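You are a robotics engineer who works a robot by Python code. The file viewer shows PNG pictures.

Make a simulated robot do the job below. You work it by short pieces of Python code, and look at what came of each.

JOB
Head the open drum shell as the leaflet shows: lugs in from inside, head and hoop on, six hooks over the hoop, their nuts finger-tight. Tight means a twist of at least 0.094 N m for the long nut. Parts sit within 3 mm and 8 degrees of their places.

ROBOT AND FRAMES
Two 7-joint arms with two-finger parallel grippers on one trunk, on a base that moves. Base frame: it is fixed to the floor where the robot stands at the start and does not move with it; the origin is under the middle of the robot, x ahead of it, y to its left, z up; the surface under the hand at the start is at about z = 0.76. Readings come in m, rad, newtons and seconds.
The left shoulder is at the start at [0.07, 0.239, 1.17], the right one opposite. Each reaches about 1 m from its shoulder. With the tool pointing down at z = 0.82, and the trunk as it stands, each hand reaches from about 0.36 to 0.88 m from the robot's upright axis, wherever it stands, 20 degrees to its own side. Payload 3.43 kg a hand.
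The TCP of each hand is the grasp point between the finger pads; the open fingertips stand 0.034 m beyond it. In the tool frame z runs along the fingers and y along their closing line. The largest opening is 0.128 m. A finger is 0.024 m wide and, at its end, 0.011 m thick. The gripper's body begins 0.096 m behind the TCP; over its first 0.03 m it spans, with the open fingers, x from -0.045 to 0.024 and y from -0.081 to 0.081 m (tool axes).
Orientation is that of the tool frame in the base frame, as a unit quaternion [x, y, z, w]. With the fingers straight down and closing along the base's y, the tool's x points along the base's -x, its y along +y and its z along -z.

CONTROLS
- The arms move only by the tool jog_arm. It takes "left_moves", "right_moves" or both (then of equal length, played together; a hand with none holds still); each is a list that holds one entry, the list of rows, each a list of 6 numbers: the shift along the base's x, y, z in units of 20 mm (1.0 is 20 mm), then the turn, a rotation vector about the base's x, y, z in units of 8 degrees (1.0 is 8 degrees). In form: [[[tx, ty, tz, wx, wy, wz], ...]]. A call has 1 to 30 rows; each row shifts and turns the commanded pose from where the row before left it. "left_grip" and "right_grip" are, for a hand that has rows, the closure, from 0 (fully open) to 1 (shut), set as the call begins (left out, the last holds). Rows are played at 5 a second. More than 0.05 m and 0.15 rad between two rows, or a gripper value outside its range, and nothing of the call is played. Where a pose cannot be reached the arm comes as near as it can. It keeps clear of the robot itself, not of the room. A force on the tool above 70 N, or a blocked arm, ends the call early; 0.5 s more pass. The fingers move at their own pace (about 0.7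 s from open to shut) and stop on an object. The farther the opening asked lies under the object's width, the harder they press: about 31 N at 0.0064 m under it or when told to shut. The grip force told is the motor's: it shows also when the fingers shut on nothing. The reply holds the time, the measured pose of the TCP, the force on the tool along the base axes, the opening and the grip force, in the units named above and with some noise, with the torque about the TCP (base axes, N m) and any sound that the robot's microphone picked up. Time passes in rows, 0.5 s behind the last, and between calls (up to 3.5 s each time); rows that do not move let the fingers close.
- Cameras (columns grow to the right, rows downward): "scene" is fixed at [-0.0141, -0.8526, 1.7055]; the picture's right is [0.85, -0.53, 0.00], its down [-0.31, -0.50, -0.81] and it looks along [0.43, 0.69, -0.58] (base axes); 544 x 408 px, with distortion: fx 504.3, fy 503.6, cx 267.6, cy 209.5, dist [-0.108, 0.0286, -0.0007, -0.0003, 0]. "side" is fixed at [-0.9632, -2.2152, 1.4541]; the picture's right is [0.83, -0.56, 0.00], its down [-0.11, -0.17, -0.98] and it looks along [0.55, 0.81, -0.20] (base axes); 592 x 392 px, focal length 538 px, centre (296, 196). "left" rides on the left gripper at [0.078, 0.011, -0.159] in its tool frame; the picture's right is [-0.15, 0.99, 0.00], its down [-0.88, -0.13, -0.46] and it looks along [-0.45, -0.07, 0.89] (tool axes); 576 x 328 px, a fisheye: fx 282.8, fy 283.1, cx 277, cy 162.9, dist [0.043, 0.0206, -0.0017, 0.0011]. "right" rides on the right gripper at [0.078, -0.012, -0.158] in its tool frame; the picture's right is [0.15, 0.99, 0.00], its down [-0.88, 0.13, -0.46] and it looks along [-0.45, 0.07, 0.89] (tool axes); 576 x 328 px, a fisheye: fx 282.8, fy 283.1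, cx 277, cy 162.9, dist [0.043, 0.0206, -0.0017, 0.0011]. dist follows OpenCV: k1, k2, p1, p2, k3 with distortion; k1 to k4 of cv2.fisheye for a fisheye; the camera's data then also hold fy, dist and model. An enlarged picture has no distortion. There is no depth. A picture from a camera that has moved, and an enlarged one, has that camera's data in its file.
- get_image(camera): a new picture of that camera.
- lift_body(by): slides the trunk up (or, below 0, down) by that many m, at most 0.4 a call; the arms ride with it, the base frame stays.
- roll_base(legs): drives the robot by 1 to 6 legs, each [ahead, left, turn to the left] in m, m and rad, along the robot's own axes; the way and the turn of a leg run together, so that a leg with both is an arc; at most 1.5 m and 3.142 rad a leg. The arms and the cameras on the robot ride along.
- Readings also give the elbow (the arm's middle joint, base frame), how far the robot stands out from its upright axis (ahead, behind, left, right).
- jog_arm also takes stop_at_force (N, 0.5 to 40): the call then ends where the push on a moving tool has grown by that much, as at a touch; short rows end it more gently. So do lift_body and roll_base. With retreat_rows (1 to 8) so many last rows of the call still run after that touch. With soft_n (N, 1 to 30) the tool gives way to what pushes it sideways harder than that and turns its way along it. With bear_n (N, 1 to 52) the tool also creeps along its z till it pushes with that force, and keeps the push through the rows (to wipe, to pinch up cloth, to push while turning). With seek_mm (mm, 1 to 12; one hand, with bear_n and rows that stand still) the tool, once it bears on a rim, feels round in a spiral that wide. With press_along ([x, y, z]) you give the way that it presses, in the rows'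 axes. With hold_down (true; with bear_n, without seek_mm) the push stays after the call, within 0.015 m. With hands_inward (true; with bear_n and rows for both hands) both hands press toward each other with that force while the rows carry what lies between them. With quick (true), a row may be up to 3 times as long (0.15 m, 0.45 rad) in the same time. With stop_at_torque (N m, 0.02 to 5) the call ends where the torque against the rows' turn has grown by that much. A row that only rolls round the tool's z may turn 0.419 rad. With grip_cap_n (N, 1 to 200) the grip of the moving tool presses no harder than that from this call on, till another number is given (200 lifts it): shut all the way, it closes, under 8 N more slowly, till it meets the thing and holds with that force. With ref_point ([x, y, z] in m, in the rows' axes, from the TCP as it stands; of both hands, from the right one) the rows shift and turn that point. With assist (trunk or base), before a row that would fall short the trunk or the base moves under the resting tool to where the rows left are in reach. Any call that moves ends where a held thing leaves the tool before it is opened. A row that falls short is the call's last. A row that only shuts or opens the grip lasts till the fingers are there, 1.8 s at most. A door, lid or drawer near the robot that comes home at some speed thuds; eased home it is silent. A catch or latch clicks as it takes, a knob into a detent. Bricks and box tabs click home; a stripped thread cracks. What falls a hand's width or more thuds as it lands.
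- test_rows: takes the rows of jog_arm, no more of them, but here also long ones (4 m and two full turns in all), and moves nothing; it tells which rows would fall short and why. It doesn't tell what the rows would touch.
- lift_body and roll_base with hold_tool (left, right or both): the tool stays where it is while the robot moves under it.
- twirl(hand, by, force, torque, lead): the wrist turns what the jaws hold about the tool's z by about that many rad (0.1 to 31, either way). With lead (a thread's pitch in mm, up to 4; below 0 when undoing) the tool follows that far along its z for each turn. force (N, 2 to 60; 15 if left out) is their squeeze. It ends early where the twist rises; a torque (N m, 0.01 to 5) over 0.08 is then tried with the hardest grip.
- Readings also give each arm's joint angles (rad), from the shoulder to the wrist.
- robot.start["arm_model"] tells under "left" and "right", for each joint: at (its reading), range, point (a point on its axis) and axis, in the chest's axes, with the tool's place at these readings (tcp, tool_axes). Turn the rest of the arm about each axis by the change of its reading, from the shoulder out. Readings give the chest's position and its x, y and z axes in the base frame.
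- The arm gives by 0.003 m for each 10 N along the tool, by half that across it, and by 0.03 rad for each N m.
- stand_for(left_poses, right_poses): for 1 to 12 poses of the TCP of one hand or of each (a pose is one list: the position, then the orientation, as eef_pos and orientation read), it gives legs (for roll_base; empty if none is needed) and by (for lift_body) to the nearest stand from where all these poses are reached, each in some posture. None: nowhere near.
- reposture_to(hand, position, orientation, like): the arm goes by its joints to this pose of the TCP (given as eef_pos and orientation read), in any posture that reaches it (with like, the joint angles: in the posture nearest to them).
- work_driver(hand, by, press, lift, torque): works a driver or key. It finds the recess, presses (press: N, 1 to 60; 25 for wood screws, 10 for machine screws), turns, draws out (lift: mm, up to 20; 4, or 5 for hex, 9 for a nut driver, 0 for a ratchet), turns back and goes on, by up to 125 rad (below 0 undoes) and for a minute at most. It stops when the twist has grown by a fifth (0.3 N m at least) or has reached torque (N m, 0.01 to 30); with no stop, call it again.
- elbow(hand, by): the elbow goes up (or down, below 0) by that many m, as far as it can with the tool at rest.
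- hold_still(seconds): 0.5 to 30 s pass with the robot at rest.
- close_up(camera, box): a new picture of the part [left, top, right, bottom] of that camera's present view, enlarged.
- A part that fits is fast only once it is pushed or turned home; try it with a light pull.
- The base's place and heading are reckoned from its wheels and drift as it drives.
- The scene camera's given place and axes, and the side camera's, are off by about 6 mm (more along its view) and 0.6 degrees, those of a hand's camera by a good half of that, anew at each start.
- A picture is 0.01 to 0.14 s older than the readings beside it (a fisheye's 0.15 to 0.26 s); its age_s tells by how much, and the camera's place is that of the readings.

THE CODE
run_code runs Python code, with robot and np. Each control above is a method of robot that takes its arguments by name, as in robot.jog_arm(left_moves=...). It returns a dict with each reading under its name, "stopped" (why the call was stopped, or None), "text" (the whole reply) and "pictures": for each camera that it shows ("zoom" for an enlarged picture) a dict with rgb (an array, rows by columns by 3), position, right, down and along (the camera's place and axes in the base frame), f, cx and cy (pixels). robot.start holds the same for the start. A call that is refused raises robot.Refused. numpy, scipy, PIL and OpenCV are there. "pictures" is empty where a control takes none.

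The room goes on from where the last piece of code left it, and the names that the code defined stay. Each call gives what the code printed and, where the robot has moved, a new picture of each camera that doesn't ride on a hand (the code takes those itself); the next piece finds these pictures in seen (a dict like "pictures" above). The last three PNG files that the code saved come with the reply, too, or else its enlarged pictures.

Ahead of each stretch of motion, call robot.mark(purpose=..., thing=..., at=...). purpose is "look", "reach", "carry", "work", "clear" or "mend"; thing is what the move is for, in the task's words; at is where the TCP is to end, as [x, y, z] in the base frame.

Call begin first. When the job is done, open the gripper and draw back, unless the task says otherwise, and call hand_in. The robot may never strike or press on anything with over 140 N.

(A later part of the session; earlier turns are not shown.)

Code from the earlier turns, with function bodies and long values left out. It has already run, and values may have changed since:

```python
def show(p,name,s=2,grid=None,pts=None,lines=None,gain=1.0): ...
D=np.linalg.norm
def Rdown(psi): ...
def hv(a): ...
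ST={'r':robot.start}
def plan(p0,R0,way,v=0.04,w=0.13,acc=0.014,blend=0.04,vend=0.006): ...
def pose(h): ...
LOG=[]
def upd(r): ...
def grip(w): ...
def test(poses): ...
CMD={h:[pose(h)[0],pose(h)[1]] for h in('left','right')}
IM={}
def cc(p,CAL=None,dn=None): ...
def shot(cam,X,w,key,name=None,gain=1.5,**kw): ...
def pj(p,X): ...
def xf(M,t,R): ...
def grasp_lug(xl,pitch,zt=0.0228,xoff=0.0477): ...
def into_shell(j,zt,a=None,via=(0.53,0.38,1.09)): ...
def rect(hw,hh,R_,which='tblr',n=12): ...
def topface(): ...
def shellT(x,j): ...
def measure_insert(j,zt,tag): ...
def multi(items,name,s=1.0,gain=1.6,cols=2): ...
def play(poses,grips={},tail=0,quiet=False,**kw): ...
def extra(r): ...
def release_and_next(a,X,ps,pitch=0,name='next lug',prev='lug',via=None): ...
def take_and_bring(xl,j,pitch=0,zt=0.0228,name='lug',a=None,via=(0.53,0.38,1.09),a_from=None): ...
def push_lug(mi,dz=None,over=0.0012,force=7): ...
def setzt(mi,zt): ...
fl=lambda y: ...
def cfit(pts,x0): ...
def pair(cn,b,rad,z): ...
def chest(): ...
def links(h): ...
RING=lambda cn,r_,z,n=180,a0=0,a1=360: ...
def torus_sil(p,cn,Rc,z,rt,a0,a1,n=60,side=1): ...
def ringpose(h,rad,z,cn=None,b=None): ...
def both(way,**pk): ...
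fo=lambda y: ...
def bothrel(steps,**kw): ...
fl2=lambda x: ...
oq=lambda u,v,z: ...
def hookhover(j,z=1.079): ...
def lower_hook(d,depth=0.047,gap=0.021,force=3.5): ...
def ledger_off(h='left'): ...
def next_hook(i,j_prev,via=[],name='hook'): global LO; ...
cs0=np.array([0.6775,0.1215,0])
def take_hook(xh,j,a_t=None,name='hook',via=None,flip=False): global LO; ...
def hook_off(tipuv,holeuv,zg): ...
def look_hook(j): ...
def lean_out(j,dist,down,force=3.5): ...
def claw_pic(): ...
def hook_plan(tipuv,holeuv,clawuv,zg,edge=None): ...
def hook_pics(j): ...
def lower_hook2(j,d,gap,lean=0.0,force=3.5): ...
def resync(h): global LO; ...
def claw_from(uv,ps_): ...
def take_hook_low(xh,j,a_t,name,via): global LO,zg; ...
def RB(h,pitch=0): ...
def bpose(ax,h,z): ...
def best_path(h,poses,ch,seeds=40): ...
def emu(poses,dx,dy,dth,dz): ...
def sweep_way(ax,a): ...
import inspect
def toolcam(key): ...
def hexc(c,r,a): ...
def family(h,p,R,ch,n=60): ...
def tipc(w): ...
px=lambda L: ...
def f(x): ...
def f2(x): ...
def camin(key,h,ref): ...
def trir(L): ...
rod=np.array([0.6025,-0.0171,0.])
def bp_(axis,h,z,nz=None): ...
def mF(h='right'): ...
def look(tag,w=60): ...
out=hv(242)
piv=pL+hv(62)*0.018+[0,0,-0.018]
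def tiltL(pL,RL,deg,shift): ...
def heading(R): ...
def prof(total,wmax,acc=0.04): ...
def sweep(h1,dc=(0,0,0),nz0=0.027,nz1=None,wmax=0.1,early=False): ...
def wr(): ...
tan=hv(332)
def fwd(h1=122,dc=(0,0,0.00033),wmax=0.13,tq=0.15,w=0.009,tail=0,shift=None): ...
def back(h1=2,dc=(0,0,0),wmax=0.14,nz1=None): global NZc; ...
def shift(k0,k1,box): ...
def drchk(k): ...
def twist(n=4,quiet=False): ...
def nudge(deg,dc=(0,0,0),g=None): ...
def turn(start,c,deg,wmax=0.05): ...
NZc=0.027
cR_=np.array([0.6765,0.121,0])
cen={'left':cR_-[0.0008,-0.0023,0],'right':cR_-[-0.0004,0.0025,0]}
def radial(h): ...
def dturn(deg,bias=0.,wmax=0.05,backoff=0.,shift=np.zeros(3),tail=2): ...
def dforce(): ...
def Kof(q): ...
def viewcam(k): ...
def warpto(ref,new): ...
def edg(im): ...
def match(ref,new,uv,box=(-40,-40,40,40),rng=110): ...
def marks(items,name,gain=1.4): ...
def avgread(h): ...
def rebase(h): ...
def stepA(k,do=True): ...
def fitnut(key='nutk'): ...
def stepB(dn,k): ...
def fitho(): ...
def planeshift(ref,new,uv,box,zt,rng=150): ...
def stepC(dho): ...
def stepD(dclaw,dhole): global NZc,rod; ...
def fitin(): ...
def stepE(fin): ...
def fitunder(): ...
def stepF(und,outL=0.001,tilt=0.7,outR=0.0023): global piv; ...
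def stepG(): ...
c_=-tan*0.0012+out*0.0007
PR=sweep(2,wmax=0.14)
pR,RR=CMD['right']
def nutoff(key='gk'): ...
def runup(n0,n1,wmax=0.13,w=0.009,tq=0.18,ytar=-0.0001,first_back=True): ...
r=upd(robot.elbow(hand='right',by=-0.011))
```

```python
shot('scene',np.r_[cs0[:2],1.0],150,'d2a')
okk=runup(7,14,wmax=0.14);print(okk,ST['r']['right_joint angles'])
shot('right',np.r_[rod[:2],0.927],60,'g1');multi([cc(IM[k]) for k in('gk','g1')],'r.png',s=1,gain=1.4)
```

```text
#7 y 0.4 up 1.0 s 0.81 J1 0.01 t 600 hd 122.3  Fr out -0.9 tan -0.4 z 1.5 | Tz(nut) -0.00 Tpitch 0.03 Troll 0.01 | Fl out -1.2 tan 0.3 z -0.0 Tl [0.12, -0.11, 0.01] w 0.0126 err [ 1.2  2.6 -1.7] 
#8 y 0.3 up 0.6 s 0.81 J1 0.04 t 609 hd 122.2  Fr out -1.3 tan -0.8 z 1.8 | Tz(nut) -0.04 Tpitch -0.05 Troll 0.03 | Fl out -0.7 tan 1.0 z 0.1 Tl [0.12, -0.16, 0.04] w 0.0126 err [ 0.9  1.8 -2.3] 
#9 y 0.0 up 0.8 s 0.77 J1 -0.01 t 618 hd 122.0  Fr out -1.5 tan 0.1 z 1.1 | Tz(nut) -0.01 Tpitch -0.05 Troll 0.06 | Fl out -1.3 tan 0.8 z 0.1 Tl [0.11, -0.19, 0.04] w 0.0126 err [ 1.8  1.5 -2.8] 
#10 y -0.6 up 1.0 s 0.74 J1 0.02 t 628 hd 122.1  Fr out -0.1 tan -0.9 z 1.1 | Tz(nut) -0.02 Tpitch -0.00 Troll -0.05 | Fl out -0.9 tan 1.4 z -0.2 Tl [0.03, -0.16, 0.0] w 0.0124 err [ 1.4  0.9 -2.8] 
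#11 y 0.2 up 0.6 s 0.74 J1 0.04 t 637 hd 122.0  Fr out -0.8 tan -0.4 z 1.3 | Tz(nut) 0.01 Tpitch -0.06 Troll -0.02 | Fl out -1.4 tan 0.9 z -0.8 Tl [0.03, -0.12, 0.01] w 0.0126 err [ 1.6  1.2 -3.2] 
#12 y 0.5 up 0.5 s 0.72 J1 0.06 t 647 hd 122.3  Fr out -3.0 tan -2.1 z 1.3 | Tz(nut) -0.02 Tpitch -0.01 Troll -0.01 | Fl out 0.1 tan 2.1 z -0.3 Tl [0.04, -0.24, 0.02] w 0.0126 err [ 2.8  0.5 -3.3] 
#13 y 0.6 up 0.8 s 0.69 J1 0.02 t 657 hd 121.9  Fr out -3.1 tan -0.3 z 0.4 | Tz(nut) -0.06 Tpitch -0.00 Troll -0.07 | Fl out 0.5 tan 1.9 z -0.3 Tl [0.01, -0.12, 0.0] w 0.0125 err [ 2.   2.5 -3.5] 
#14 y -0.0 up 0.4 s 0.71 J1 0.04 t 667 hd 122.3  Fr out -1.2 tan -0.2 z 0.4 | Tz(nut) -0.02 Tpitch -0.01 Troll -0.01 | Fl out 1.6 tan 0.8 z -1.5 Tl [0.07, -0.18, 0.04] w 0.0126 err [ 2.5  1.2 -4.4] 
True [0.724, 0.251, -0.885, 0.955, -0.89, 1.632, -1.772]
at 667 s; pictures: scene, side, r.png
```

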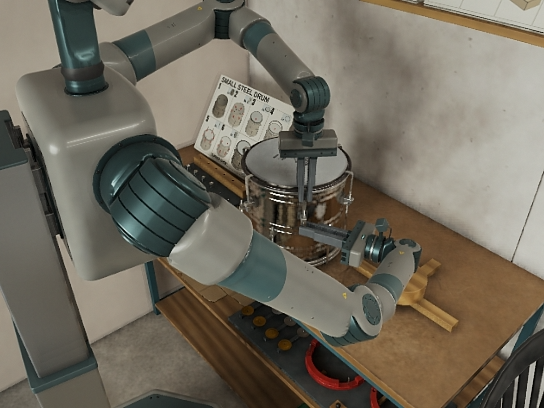

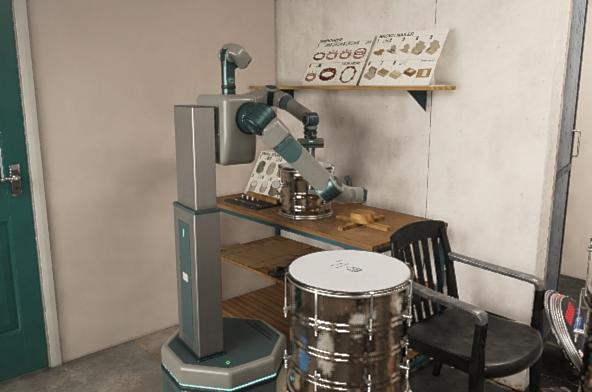

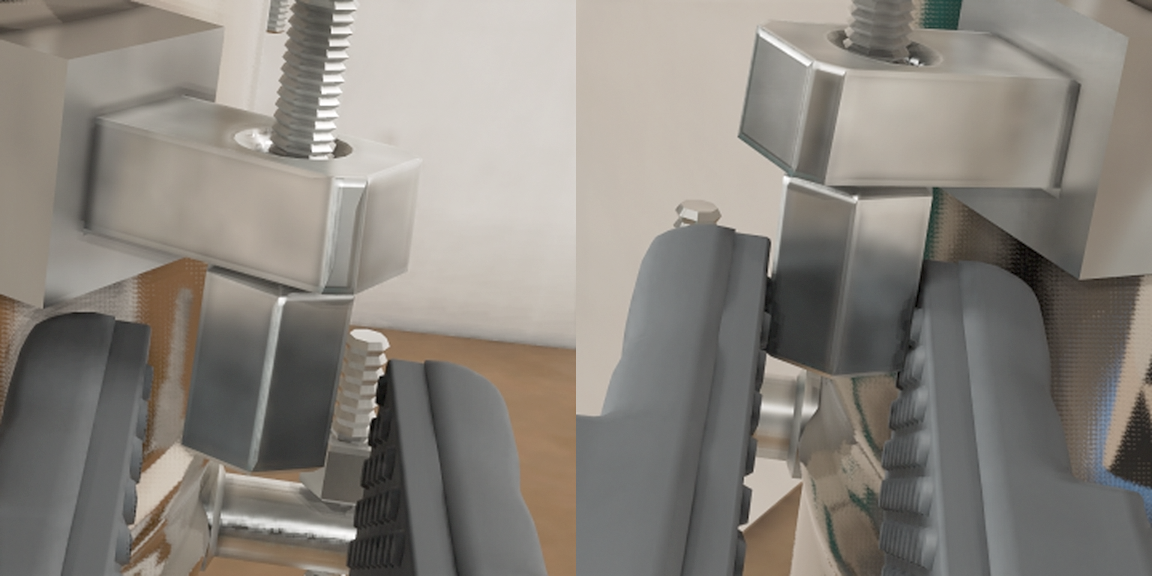

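```python
def runup(n0,n1,wmax=0.13,w=0.009,tq=0.18,ytar=-0.0001,first_back=True,uptar=0.0003,tail=2):
    for k in range(n0,n1+1):
        if first_back or k>n0:
            F=mF();ft=F@tan;fo=F@out+0.8
            dc=np.clip(ft*0.0003,-0.0006,0.0006)*tan*(abs(ft)>0.7)+np.clip(fo*0.0002,-0.0005,0.0005)*out*(abs(fo)>0.8)
            back(dc=dc)
        y,up,s=nutoff()
        if s<0.55 or abs(y)>0.0025 or abs(up)>0.004: print('check',y,up,s);show(cc(IM['gk']),'r.png',s=1,gain=1.4);return False
        sh=CMD['right'][1]@np.array([np.clip((up-uptar)*0.8,-0.001,0.0015),np.clip((y-ytar)*0.6,-0.0007,0.0007),0])
        print('#%d y %.1f up %.1f s %.2f J1 %.2f'%(k,y*1e3,up*1e3,s,ST['r']['right_joint angles'][0]),end=' ')
        r=fwd(dc=(0,0,0.0003),wmax=wmax,w=w,tq=tq,shift=sh,tail=tail)
        if r['stopped'] or D(mF()[:2])>5: return False
    return True
robot.mark(purpose='work',thing='long nut 2 (tighten)',at=[float(v) for v in CMD['right'][0]])
okk=runup(15,16,wmax=0.085,w=0.0,tq=0.2,uptar=0.0008,tail=0)
twist(2)
shot('right',np.r_[rod[:2],0.927],60,'g1');multi([cc(IM[k]) for k in('gk','g1')],'r.png',s=1,gain=1.4)
```

```text
#15 y -0.1 up 0.4 s 0.68 J1 0.07 t 678 hd 122.0  Fr out -1.2 tan -0.3 z 1.0 | Tz(nut) -0.10 Tpitch -0.11 Troll -0.12 | Fl out 1.7 tan 1.3 z -2.0 Tl [-0.01, -0.19, 0.04] w 0.0123 err [ 2.4  0.4 -4.2] 
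#16 y -0.2 up 0.8 s 0.71 J1 0.01 t 688 hd 117.5  Fr out -2.2 tan 1.1 z 1.3 | Tz(nut) -0.00 Tpitch -0.04 Troll -0.03 | Fl out 2.0 tan 0.4 z 0.5 Tl [0.04, -0.01, -0.02] w 0.0137 err [0. 0. 0.] stopped in row 26 (right hand): the torque grew by the amount asked; the commanded pose is now the measured one
hd 117.5 twist 0.006 (raw [-0.07 -0.08 -0.04]) F out -2.2 tan 0.4 z 0.7 | left Tz -0.020 F out 2.3 tan -0.1 z -0.2 w 0.0137
at 690 s; pictures: scene, side, r.png
```

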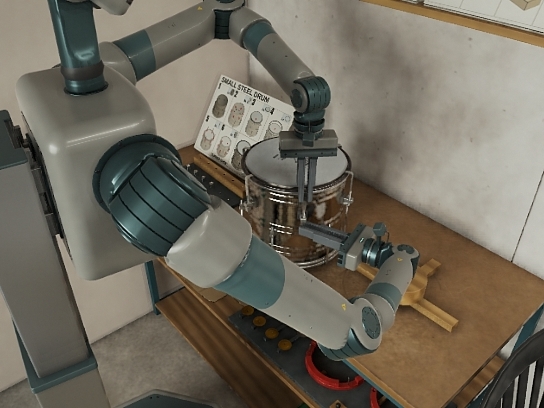

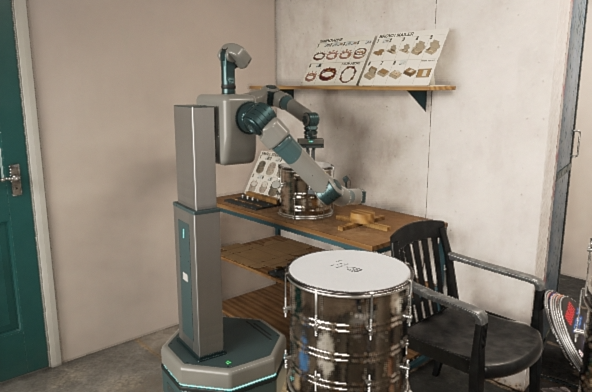

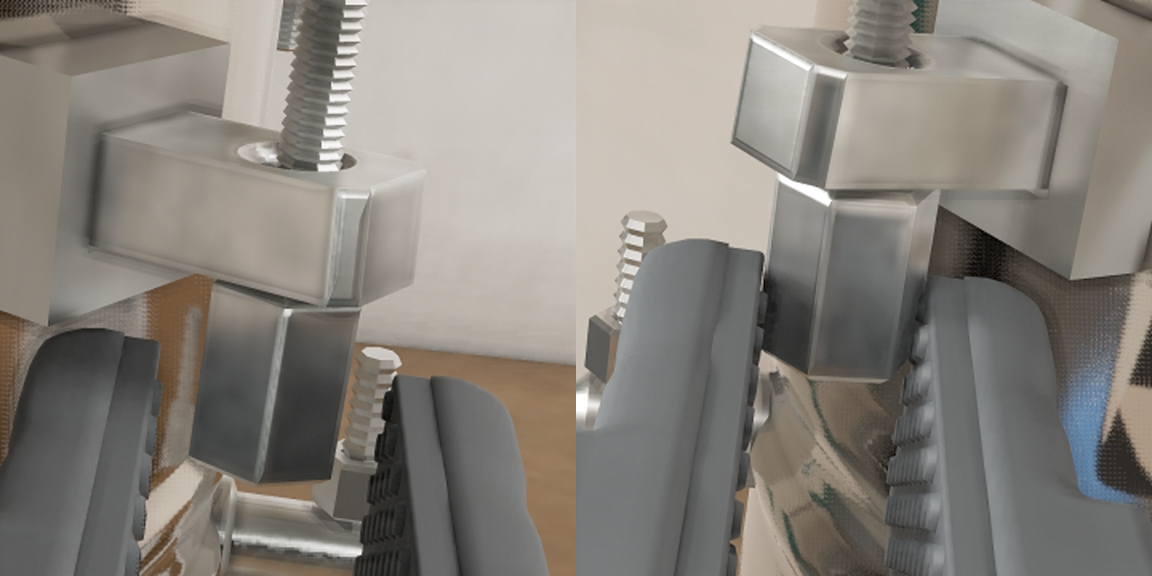

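```python
nudge(4.5);tw=twist(2)
shot('right',np.r_[rod[:2],0.927],60,'g2','r.png')
```

```text
hd 121.4 twist 0.201 (raw [-0.27 -0.27 -0.27]) F out -1.9 tan 1.6 z 0.6 | left Tz 0.167 F out 2.6 tan -0.2 z -0.7 w 0.0138
at 692 s; pictures: scene, side, r.png
```

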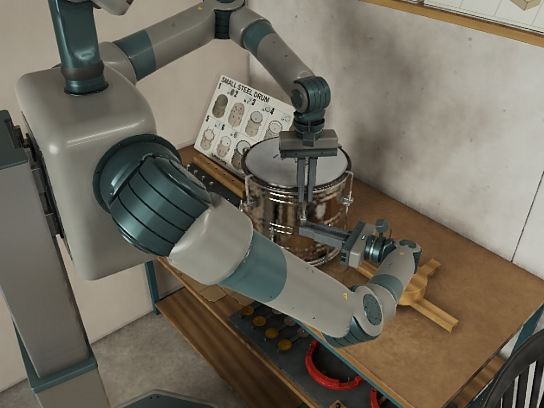

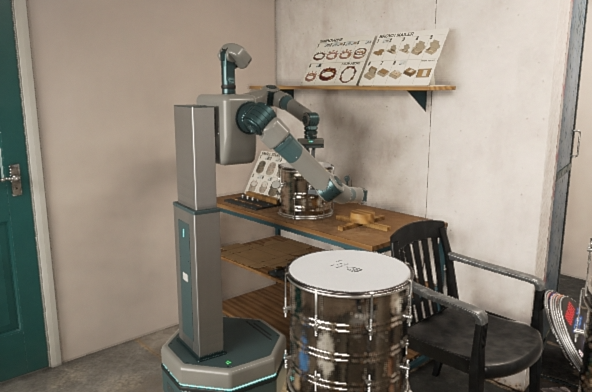

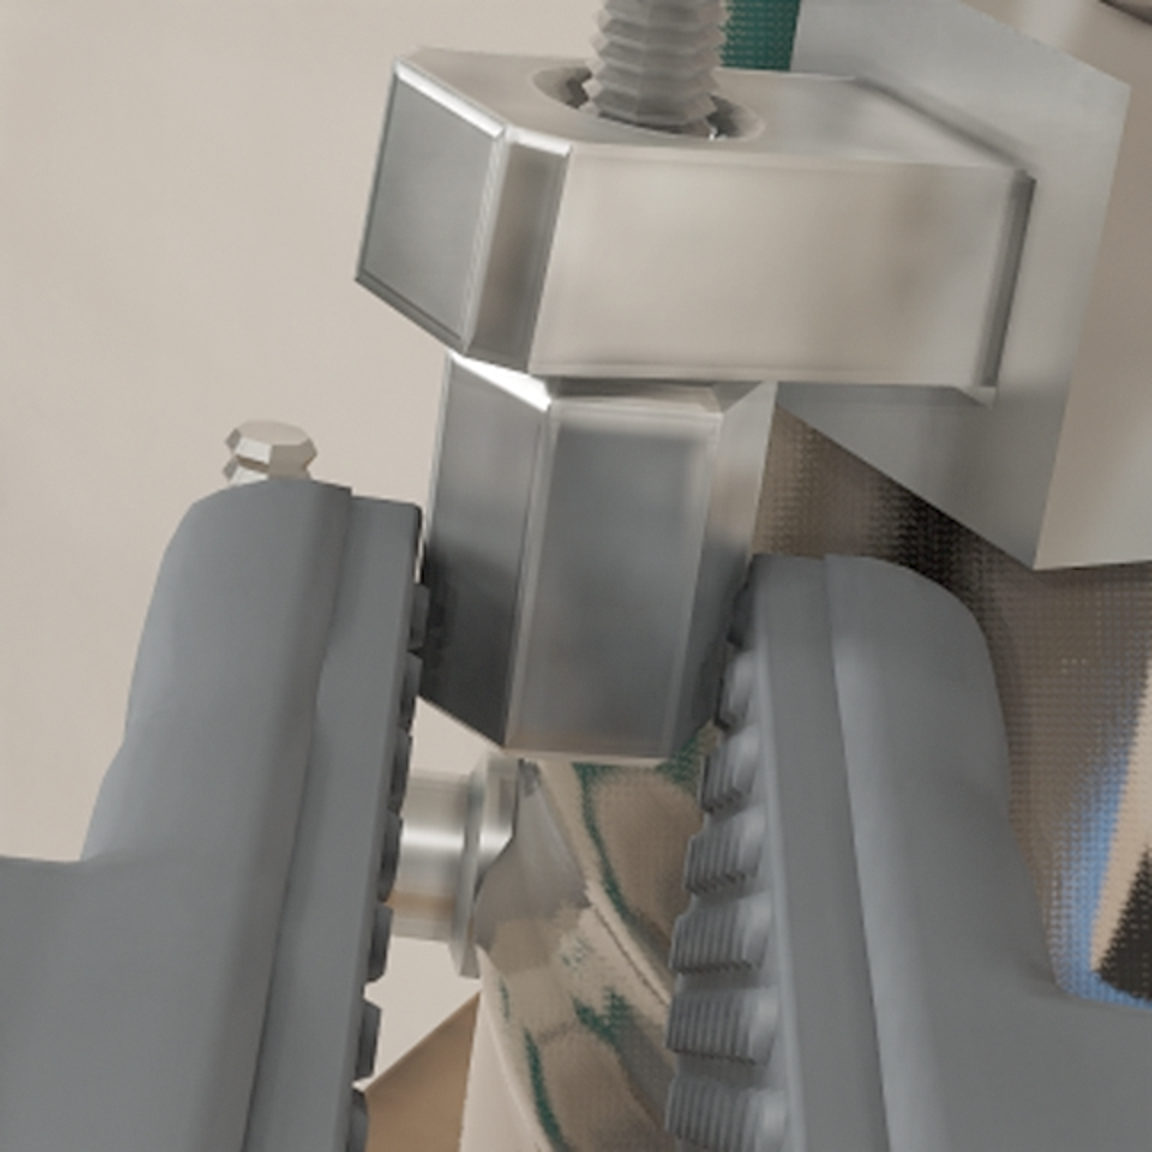

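```python
def stepH(flat,ang):
    global NZc
    F=mF().copy()
    G=cR_+hv(ang)*0.1625
    robot.mark(purpose='reach',thing='drum (opposite lug and tight nut, to turn it)',at=[float(G[0]),float(G[1]),0.9725])
    play({'left':[tuple(CMD['left'])],'right':[tuple(CMD['right'])]},{'left':grip(0.032),'right':grip(0.021)},quiet=True)
    rebase('left');pL,RL=CMD['left']
    wl=[(np.r_[(pL+out*0.003)[:2],1.10],Rdown(62),0.02),(np.r_[G[:2],1.092],Rdown(ang),0.02),(np.r_[G[:2],1.0725],Rdown(ang))]
    pl=plan(pL,RL,wl);PR=sweep(flat,F*[1,1,0]*0.0003-[0,0,0.0003],nz0=NZc,nz1=0.027,wmax=0.08)
    play({'left':pl,'right':PR},quiet=True);NZc=0.027
    shot('left',np.r_[G[:2],1.02],110,'tk_l');shot('right',np.r_[rod[:2],0.927],60,'tk_r')
    dc_,s1,m1=planeshift('t1l','tk_l',(521,199),(-100,-40,110,150),0.0432)
    dh_,s2,m2=planeshift('t1l','tk_l',(750,280),(-110,-40,200,50),0.051,rng=60)
    m3,s3=match('t1r','tk_r',(548,779),(-150,-220,165,25),rng=120);e=m3-np.array([548,779])
    y=-0.001+(e[0]*0.99+e[1]*0.14)*0.0000345;up=(-e[1]*0.99+e[0]*0.14)*0.0000345/0.94
    marks([('t1l','tk_l',[m1,m2]),('t1r','tk_r',[m3])],'r.png')
    print('claw',dc_*1e3,'hoop',dh_*1e3,'nut y %.1f up %.1f'%(y*1e3,up*1e3),'scores',round(s1,2),round(s2,2),round(s3,2))
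    return dc_,dh_,y,up,min(s1,s3)
hh=stepH(97.7,63.0)
```

```text
claw [-4.0565 -2.416   0.    ] hoop [-4.2514 -1.9663  0.    ] nut y -0.4 up 1.9 scores 0.92 0.95 0.72
at 696 s; pictures: scene, side, r.png
```

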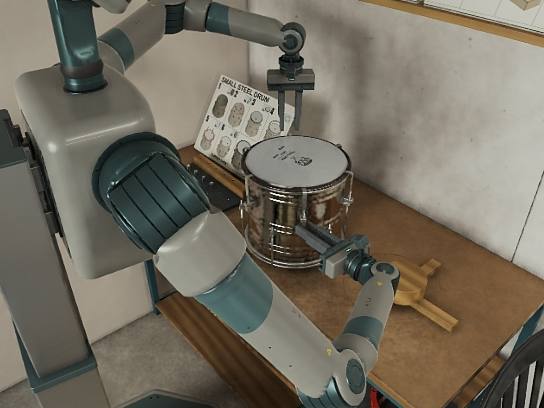

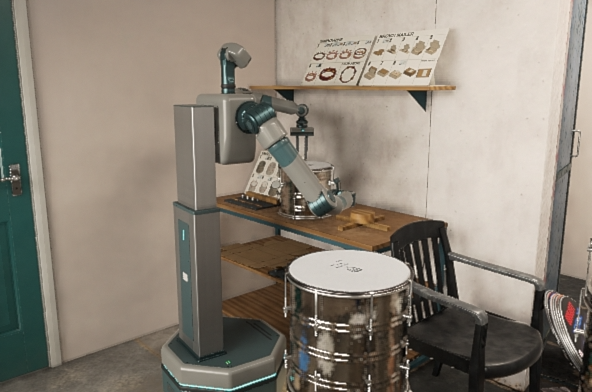

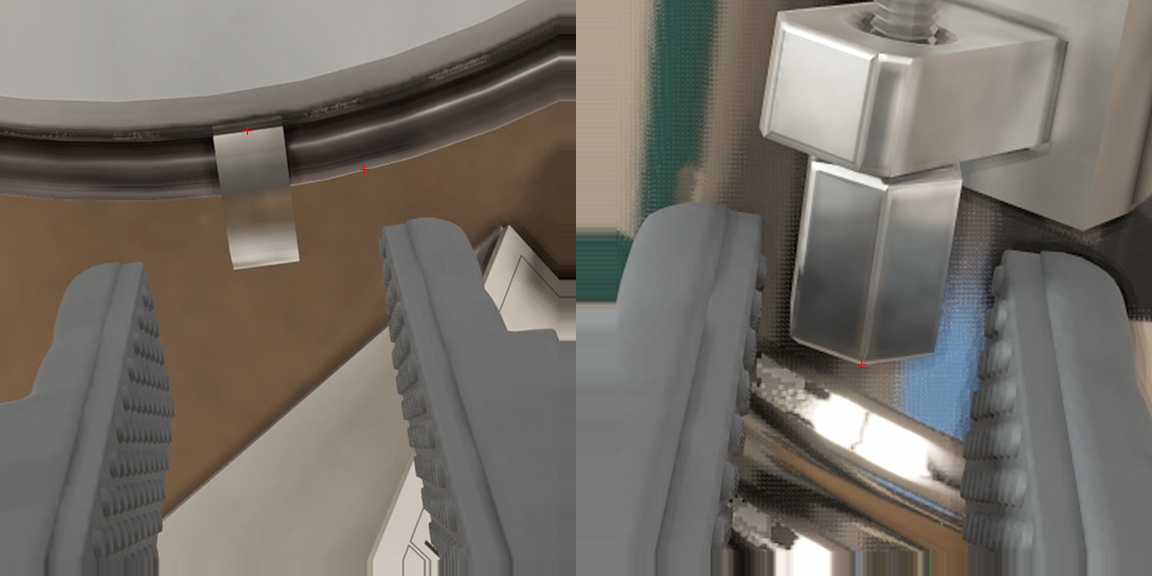

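```python
def stepI(hh,deg,shift=np.zeros(3),zl=0.9722):
    dc_,dh_,y,up,s=hh
    RL=CMD['left'][1];d=RL@np.array([0.00405+dh_[0],0.00245+dc_[1],0]);d[2]=0
    pl=plan(*CMD['left'],[(CMD['left'][0]+d+[0,0,-0.015],RL,0.005),(np.r_[(CMD['left'][0]+d)[:2],zl],RL)],v=0.02)
    dr=CMD['right'][1]@np.array([np.clip(up-0.001,-0.001,0.001),y*0.8,0])
    play({'left':pl,'right':[(CMD['right'][0]+dr,CMD['right'][1])]},quiet=True)
    if D(ST['r']['left_ft_force'])>3: print('touch',ST['r']['left_ft_force']);return False
    r=play({'left':[tuple(CMD['left'])],'right':[tuple(CMD['right'])]},{'left':1.0,'right':1.0})
    if not(0.0125<r['left_gripper_width']<0.0145 and 0.0114<r['right_gripper_width']<0.0132): print('grip?');return False
    for h in cen: cen[h]=cR_-(avgread(h)-CMD[h][0])*[1,1,0]
    robot.mark(purpose='work',thing='drum (turn it 60 degrees on the spot)',at=[0.497,0.097,0.918])
    dturn(deg,bias=0.0006,wmax=0.06,backoff=1.4,shift=shift)
    shot('scene',np.r_[cs0[:2],1.0],150,'drk','z.png');return True
okI=stepI(hh,-62.6)
```

```text
l t 697.9 p [0.7511 0.2654 0.9726] psi 63.3 F [0.28, -0.03, -0.15] T [0.03, 0.03, 0.0] w 0.0136 30.9 err [ 0.8 -0.6  0.4] [ 0.1 -0.1  0.3] rows 1
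r t 697.9 p [ 0.6085 -0.0455  0.9169] psi -55.1 F [-0.64, 0.03, -0.5] T [0.0, -0.03, 0.02] w 0.0122 31.6 err [0.4 2.  1. ] [-0.3 -0.2  0.2] rows 1
  >> stops so far: 1
left ang 1.2 F out 0.8 ccw 2.7 z 2.2 T [0.04, 0.03, -0.07] w 0.0136 
right ang 181.5 F out -1.7 ccw -0.8 z -0.2 T [-0.01, -0.03, -0.04] w 0.0122
at 703 s; pictures: scene, side, z.png
```

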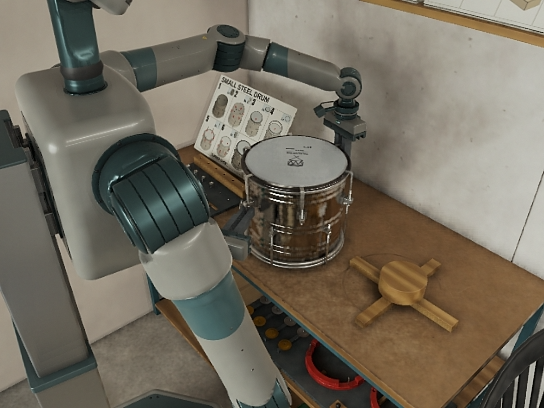

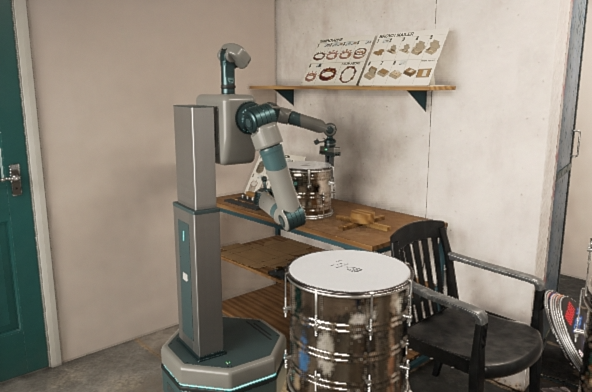

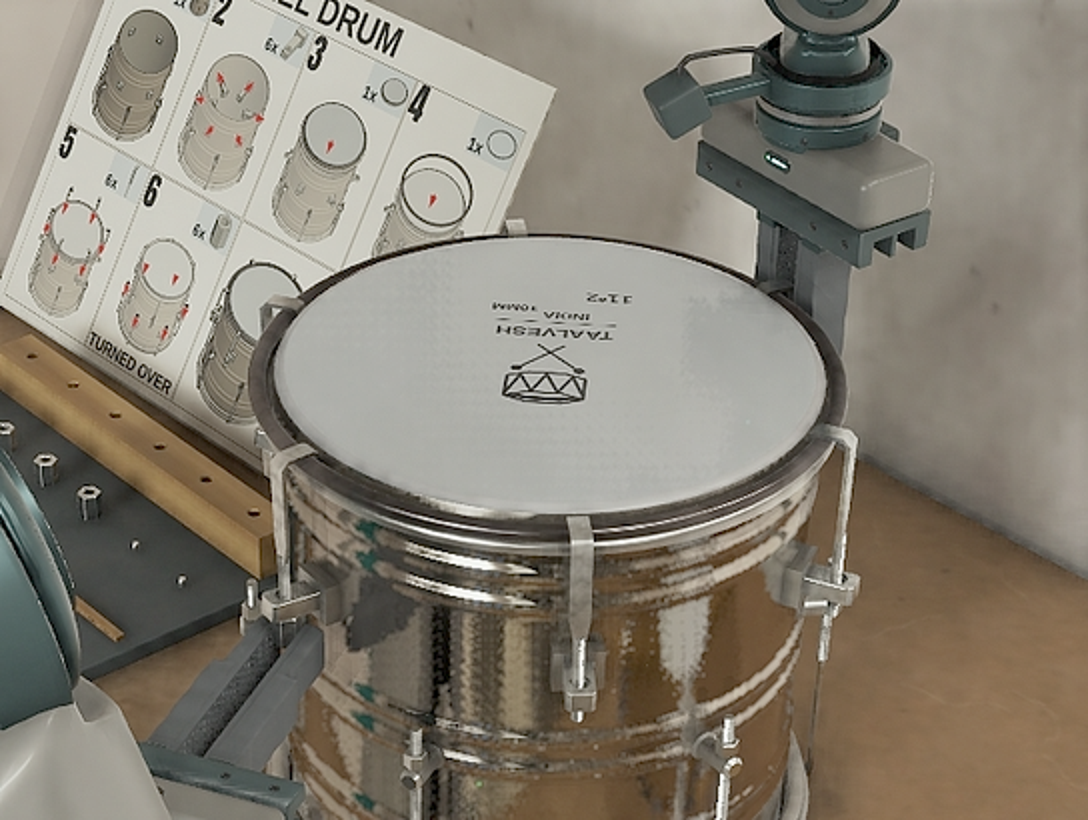

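```python
def lowelbow():
    ez=ST['r']['right_elbow'][2]
    if ez>1.075:
        r=upd(robot.elbow(hand='right',by=float(1.06-ez)));print('elbow',r['right_joint angles'],r['right_elbow'],r['stopped'])
stepA(4)
dn,s=fitnut()
if s>0.75 and D(dn)<0.004:
    lowelbow();stepB(dn,4);dho,NT=fitho();print(dho*1e3,NT)
```

```text
test: every row is in reach
l t 709.6 p [0.5845 0.4829 0.8457] psi -22.7 F [-0.2, 0.3, 0.0] T [0.0, 0.01, 0.04] w 0.0286 0.1 err [-0.   0.2  1.2] [0.1 0.1 0.3] rows 24
r t 709.6 p [ 0.5458 -0.1281  1.0466] psi -104.1 F [1.2, 0.6, -0.5] T [-0.03, -0.02, 0.0] w 0.0264 0.1 err [0.3 0.  0. ] [-0.3  0.1 -0.1] rows 24
  >> stops so far: 1
nut shift in tool [0.4079 0.2058 0.    ] score 0.94
elbow [0.386, 0.951, -1.007, 2.295, -0.227, -0.066, -2.114] [0.2688, -0.6317, 1.0636] None
l t 713.4 p [0.5844 0.4825 0.8164] psi -22.8 F [-0.05, -0.13, 0.11] T [0.02, 0.01, 0.01] w 0.0123 30.8 err [ 0.2 -0.5  0.4] [0.  0.2 0.2] rows 1
  >> stops so far: 1
test: every row is in reach
[(np.float64(0.32), np.float64(1.104)), (np.float64(0.29), np.float64(1.105)), (np.float64(0.25), np.float64(1.104)), (np.float64(0.21), np.float64(1.104))]
l t 719.2 p [ 0.5727 -0.0792  1.0942] psi 62.1 F [0.2, -0.7, -0.1] T [-0.01, 0.03, -0.02] w 0.0123 30.9 err [ 0.7 -0.2  1.2] [0.  0.2 0.1] rows 22
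  >> stops so far: 1
scores [0.75, 0.9, 0.92, 0.65, 0.95, 0.92, 0.84]
nut top in right tool [21.2954 -0.0043 55.9143] ref [21.1746 -0.5332 56.5412] left tips x 13.9 ref 14.0 res 1.5 2.4
[ 0.4803  0.0289 28.973 ] 0.020840462465747167
at 719 s; pictures: scene, side, l.png, r.png
```

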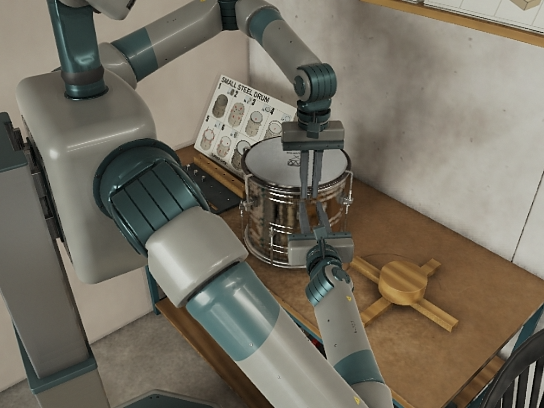

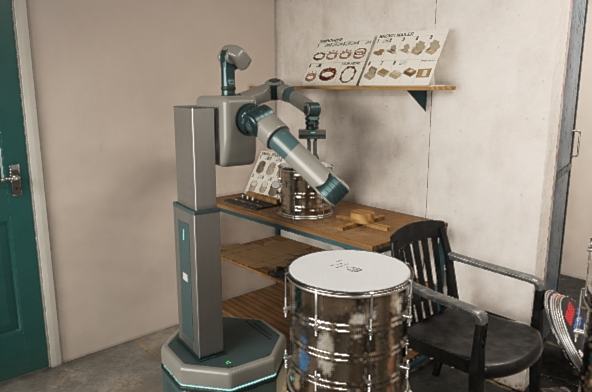

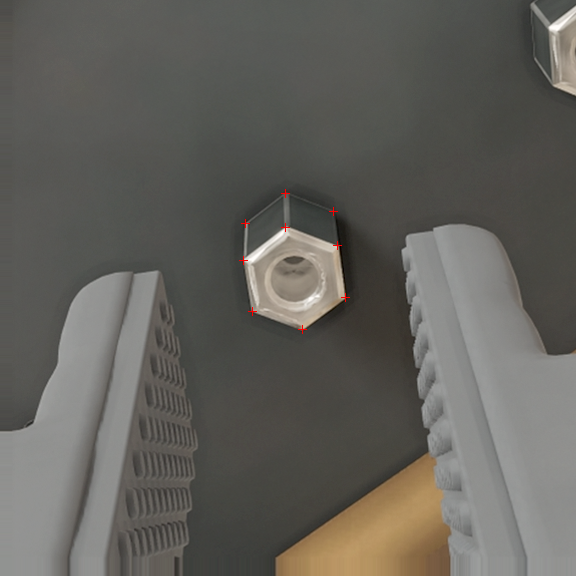

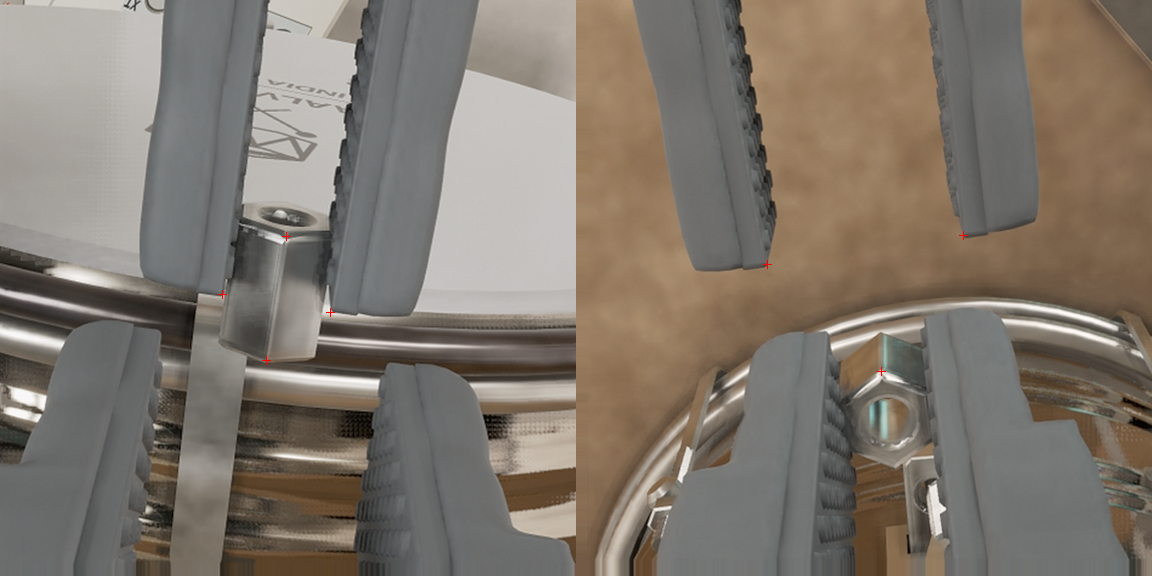

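```python
print(ST['r']['chest position'])
res=stepC(dho)
if res and res[2]>0.5 and D(res[0])<0.01 and D(res[1])<0.01:
    stepD(res[0],res[1]);fin=fitin();print(ST['r']['right_joint angles'],ST['r']['right_elbow'])
```

```text
[0.0855, -0.0619, 1.3051]
r t 722.3 p [ 0.5586 -0.102   1.0482] psi -127.3 F [0.88, -0.69, 0.19] T [-0.01, 0.02, -0.03] w 0.0121 31.0 err [-0.5  0.5  1.1] [-0.3  0.3 -0.2] rows 1
  >> stops so far: 1
claw shift [-3.0996 -1.0759 -0.    ] 0.91 hole shift [-1.922  -1.1114  0.    ] 0.73
test: every row is in reach
l t 726.9 p [ 0.5959 -0.0255  1.0721] psi 62.5 F [0.3, -0.4, 0.9] T [-0.01, 0.01, 0.0] w 0.0262 0.1 err [ 0.2 -0.9  0.1] [0.1 0.3 0.5] rows 11
r t 726.9 p [ 0.5541 -0.0203  0.8997] psi -142.1 F [0.5, -0.2, -0.6] T [-0.01, 0.0, -0.03] w 0.0121 31.1 err [ 0.1  0.1 -0.1] [-0.2  0.3  0. ] rows 11
  >> stops so far: 1
scores [0.64, 0.92, 0.85, 0.87, 0.73, 0.82, 0.92]
left cam lug shift [ 0.0022 -0.9438  1.4435] lug [ 1.0377 -0.8868  1.4435] nut [0.6417 0.1199 0.    ] -> tip from nut [ 4.4418 -1.543  21.1435] lug out vs first -1.1 rod in hole -0.3 claw [-1.9304 -0.2954  0.    ]
[-0.29, -0.086, -0.721, 1.861, -1.658, -0.632, -1.778] [0.0541, -0.2434, 0.8936]
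at 727 s; pictures: scene, side, a.png, r.png
```

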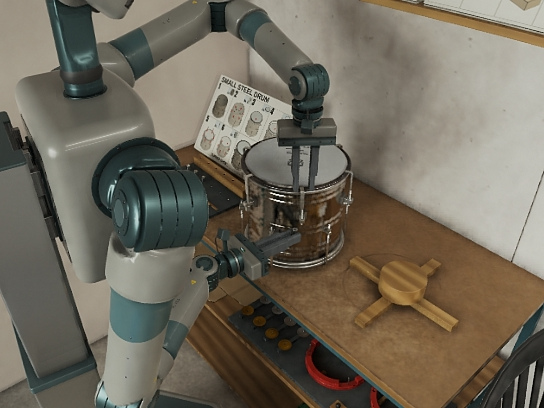

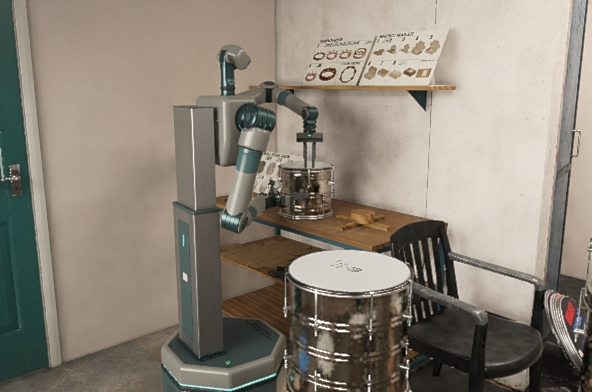

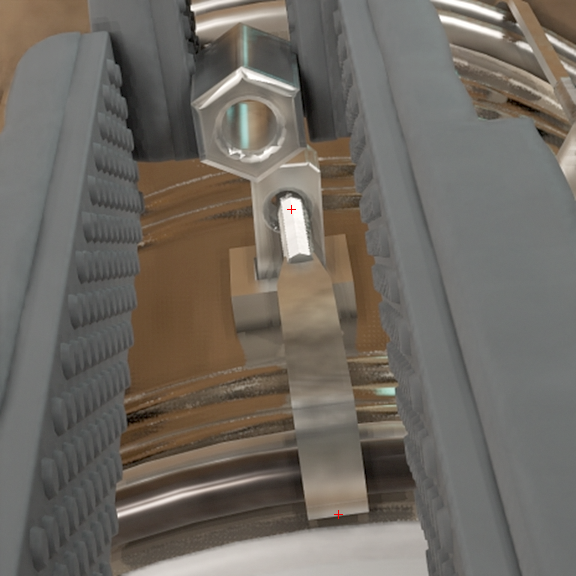

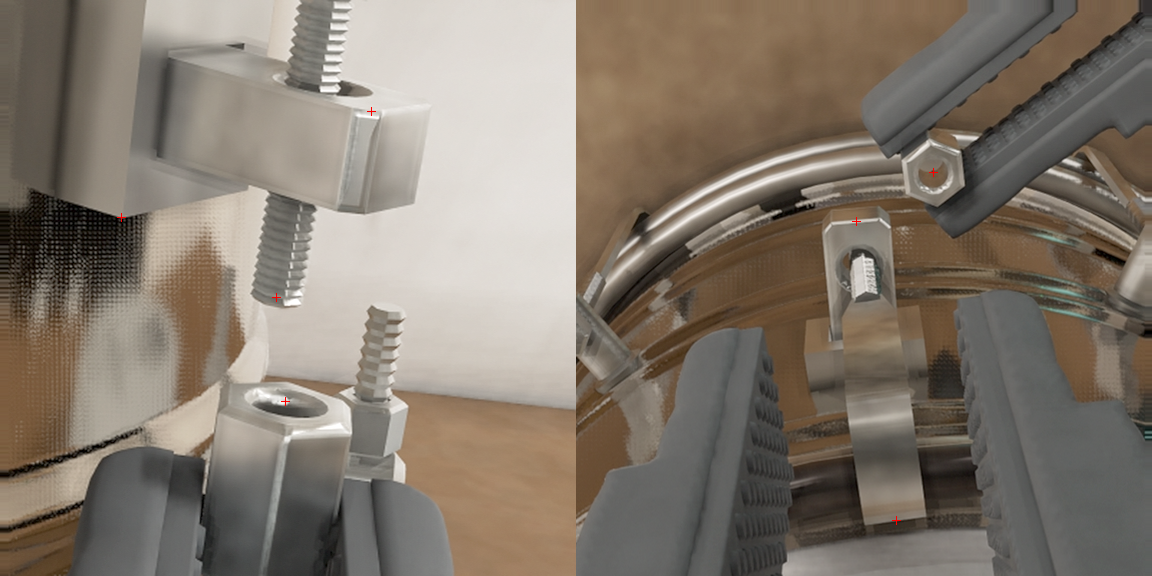

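```python
def stepF(und,outL=0.001,tilt=0.7,outR=0.0023,tanS=0.):
    global piv
    dy,dz,gap=und;pL,RL=CMD['left'];pR,RR=CMD['right'];piv=pL+hv(62)*0.018+[0,0,-0.018]
    lat=RR@np.array([0,dy,dz]);tot=gap+0.0092+0.0015
    zs=[0.001,gap,gap+0.0015,gap+0.0035,gap+0.006,gap+0.008,gap+0.0096,tot];fs=[0,0,0,0.2,0.55,0.85,1,1];gs=[0,0,0,0,0,0.3,0.7,1]
    PL=[tiltL(pL,RL,tilt*f_,(out*outL+tan*tanS)*f_+[0,0,-0.0011*g]) for f_,g in zip(fs,gs)]
    PR=[(pR+lat+(out*outR+tan*tanS)*f_+[0,0,z],RR) for f_,z in zip(fs,zs)]
    robot.mark(purpose='work',thing='long nut (onto its hook)',at=[float(v) for v in PR[-1][0]])
    r=play({'left':PL,'right':PR},tail=2,quiet=True);wr()
    shot('right',np.r_[rod[:2],0.927],60,'f1')
    return r
def stepG():
    PR=sweep(122,(0,0,0.0003),wmax=0.11,early=True)
    if 'every row' not in test({'right':PR}): return
    robot.mark(purpose='work',thing='long nut (run it up)',at=[float(v) for v in PR[-1][0]])
    play({'left':[tuple(CMD['left'])]*len(PR),'right':PR},tail=2,quiet=True);wr();F0=mF().copy();fl=mF('left')[2]
    shot('right',np.r_[rod[:2],0.927],60,'f2')
    pR,RR=CMD['right'];dz=np.clip(0.0009*fl+0.0005,0.003,0.0065);c_=F0*[1,1,0]*0.0004
    play({'left':[tuple(CMD['left'])]*3,'right':[(pR+(c_-[0,0,dz])*t,RR) for t in(0.35,0.75,1)]},tail=2,quiet=True);wr()
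    shot('right',np.r_[rod[:2],0.927],60,'f3');print(ST['r']['right_joint angles'],dz)
    return F0,mF().copy()
und=stepE(fin)
```

```text
l t 729.2 p [ 0.5966 -0.0233  1.0442] psi 62.7 F [0.42, -0.39, -0.05] T [-0.08, -0.06, 0.0] w 0.0094 31.0 err [0.4 0.  0.2] [-0.   0.3  0.7] rows 1
  >> stops so far: 1
scores [0.81, 0.92, 0.92, 0.88] rod from nut: y 0.30 z -0.27 gap 3.10
at 729 s; pictures: scene, side, r.png
```

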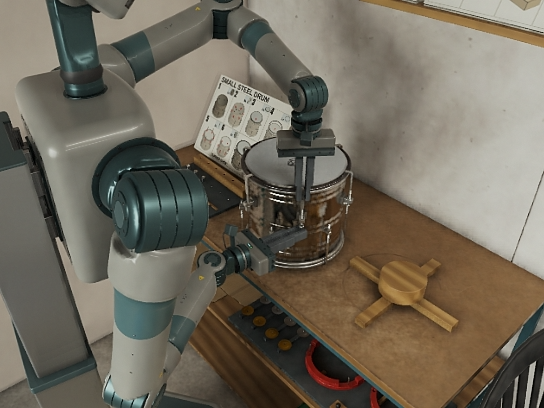

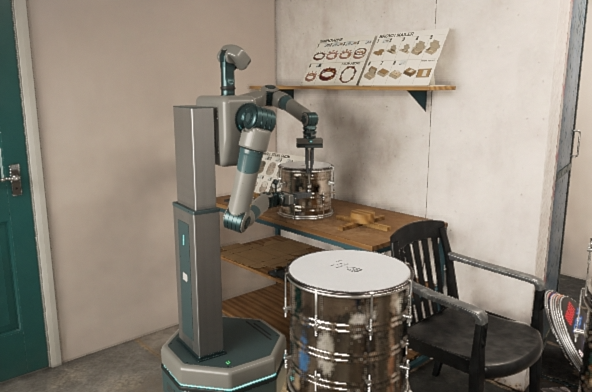

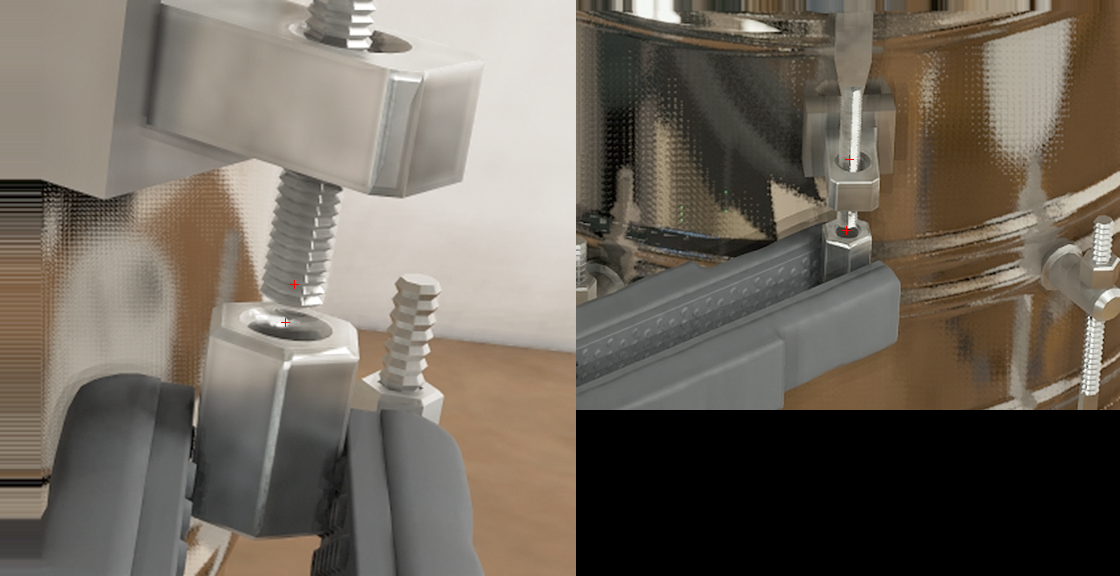

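```python
src=inspect.getsource(fitunder).replace("(-85,-130,90,28)","(-85,-36,90,32)");exec(src)
und=fitunder()
if abs(und[2]-0.0022)>0.0005: und=(0.0003,-0.0003,0.0022)
r=stepF(und,tanS=0.0018)
ok=2.0<mF('left')[2]<6.5 and D(mF()[:2])<4
if ok:
    FF=stepG()
if ok and FF: multi([cc(IM[k]) for k in('f1','f2','f3')],'r.png',s=0.667,gain=1.4,cols=3)
else: show(cc(IM['f1']),'r.png',s=1,gain=1.4)
```

```text
scores [0.75, 0.92, 0.92, 0.88] rod from nut: y 0.27 z -0.26 gap 2.28
t 732 hd 2.2  Fr out 0.0 tan -1.4 z 0.1 | Tz(nut) 0.03 Tpitch 0.00 Troll 0.00 | Fl out 0.1 tan 1.0 z 3.9 Tl [-0.03, -0.11, 0.04] w 0.0121 err [ 0.7  0.3 -0.2] 
test: every row is in reach
t 737 hd 121.9  Fr out 1.5 tan -2.0 z 0.0 | Tz(nut) 0.01 Tpitch 0.09 Troll -0.11 | Fl out -1.2 tan 2.0 z 4.8 Tl [-0.01, -0.27, 0.03] w 0.0121 err [1.8 0.4 1.5] 
t 738 hd 122.0  Fr out 0.8 tan -2.0 z 4.6 | Tz(nut) -0.05 Tpitch -0.01 Troll -0.03 | Fl out -2.0 tan 2.3 z 2.8 Tl [0.12, -0.24, -0.03] w 0.0121 err [1.4 0.9 3.6] 
[0.855, 0.325, -1.253, 0.97, -0.576, 1.494, -1.908] 0.004829
at 738 s; pictures: scene, side, r.png
```

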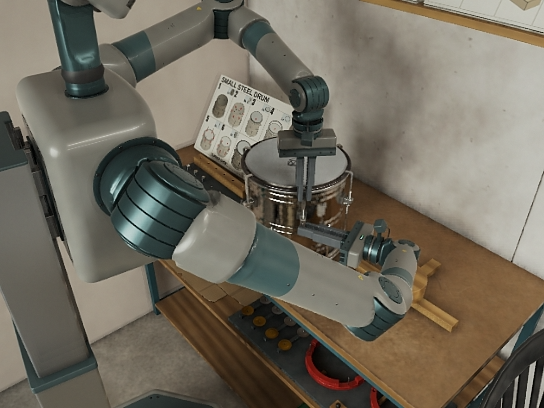

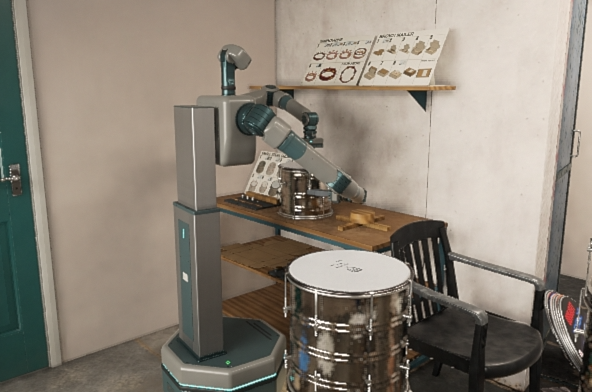

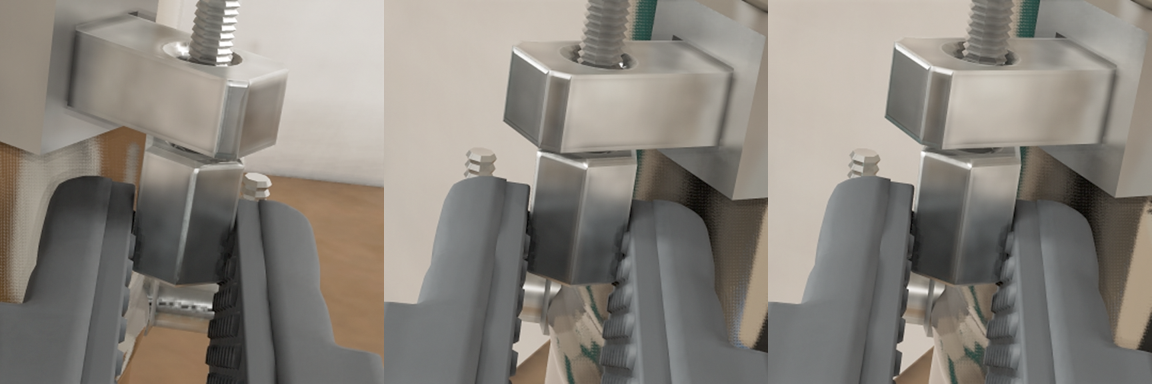

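```python
def easeback():
    pR,RR=CMD['right'];F=mF();dz=np.clip(F[2]*0.00035,0.001,0.003);c_=F*[1,1,0]*0.0003+[0,0,dz]
    robot.mark(purpose='work',thing='long nut (run it up)',at=[float(v) for v in pR])
    play({'right':[(pR+c_*0.6,RR),(pR+c_,RR)]},quiet=True)
    back(nz1=0.0285,wmax=0.13);wr();print(ST['r']['right_joint angles'],ST['r']['right_elbow'])
easeback()
print(nutoff())
shot('scene',np.r_[rod[:2],0.93],45,'h_s');shot('scene',np.r_[rod[:2],1.02],45,'h_c')
multi([cc(IM[k]) for k in('s4s','h_s','s13c','h_c')],'z.png',s=1.0,gain=1.4)
marks([('s4r','s4r',[]),('s4r','gk',[])],'r.png')
```

```text
t 744 hd 1.9  Fr out -0.1 tan -0.0 z -0.1 | Tz(nut) 0.01 Tpitch -0.00 Troll 0.03 | Fl out 0.5 tan 1.0 z 4.8 Tl [0.08, -0.07, -0.05] w 0.0202 err [ 1.7 -0.2  1.3] 
[-0.216, -0.059, -0.757, 1.869, -1.55, -0.693, -1.847] [0.0832, -0.2548, 0.8869]
(np.float64(-0.00023711661931619023), np.float64(0.0020681829814711153), 0.7634013295173645)
at 744 s; pictures: scene, side, z.png, r.png
```

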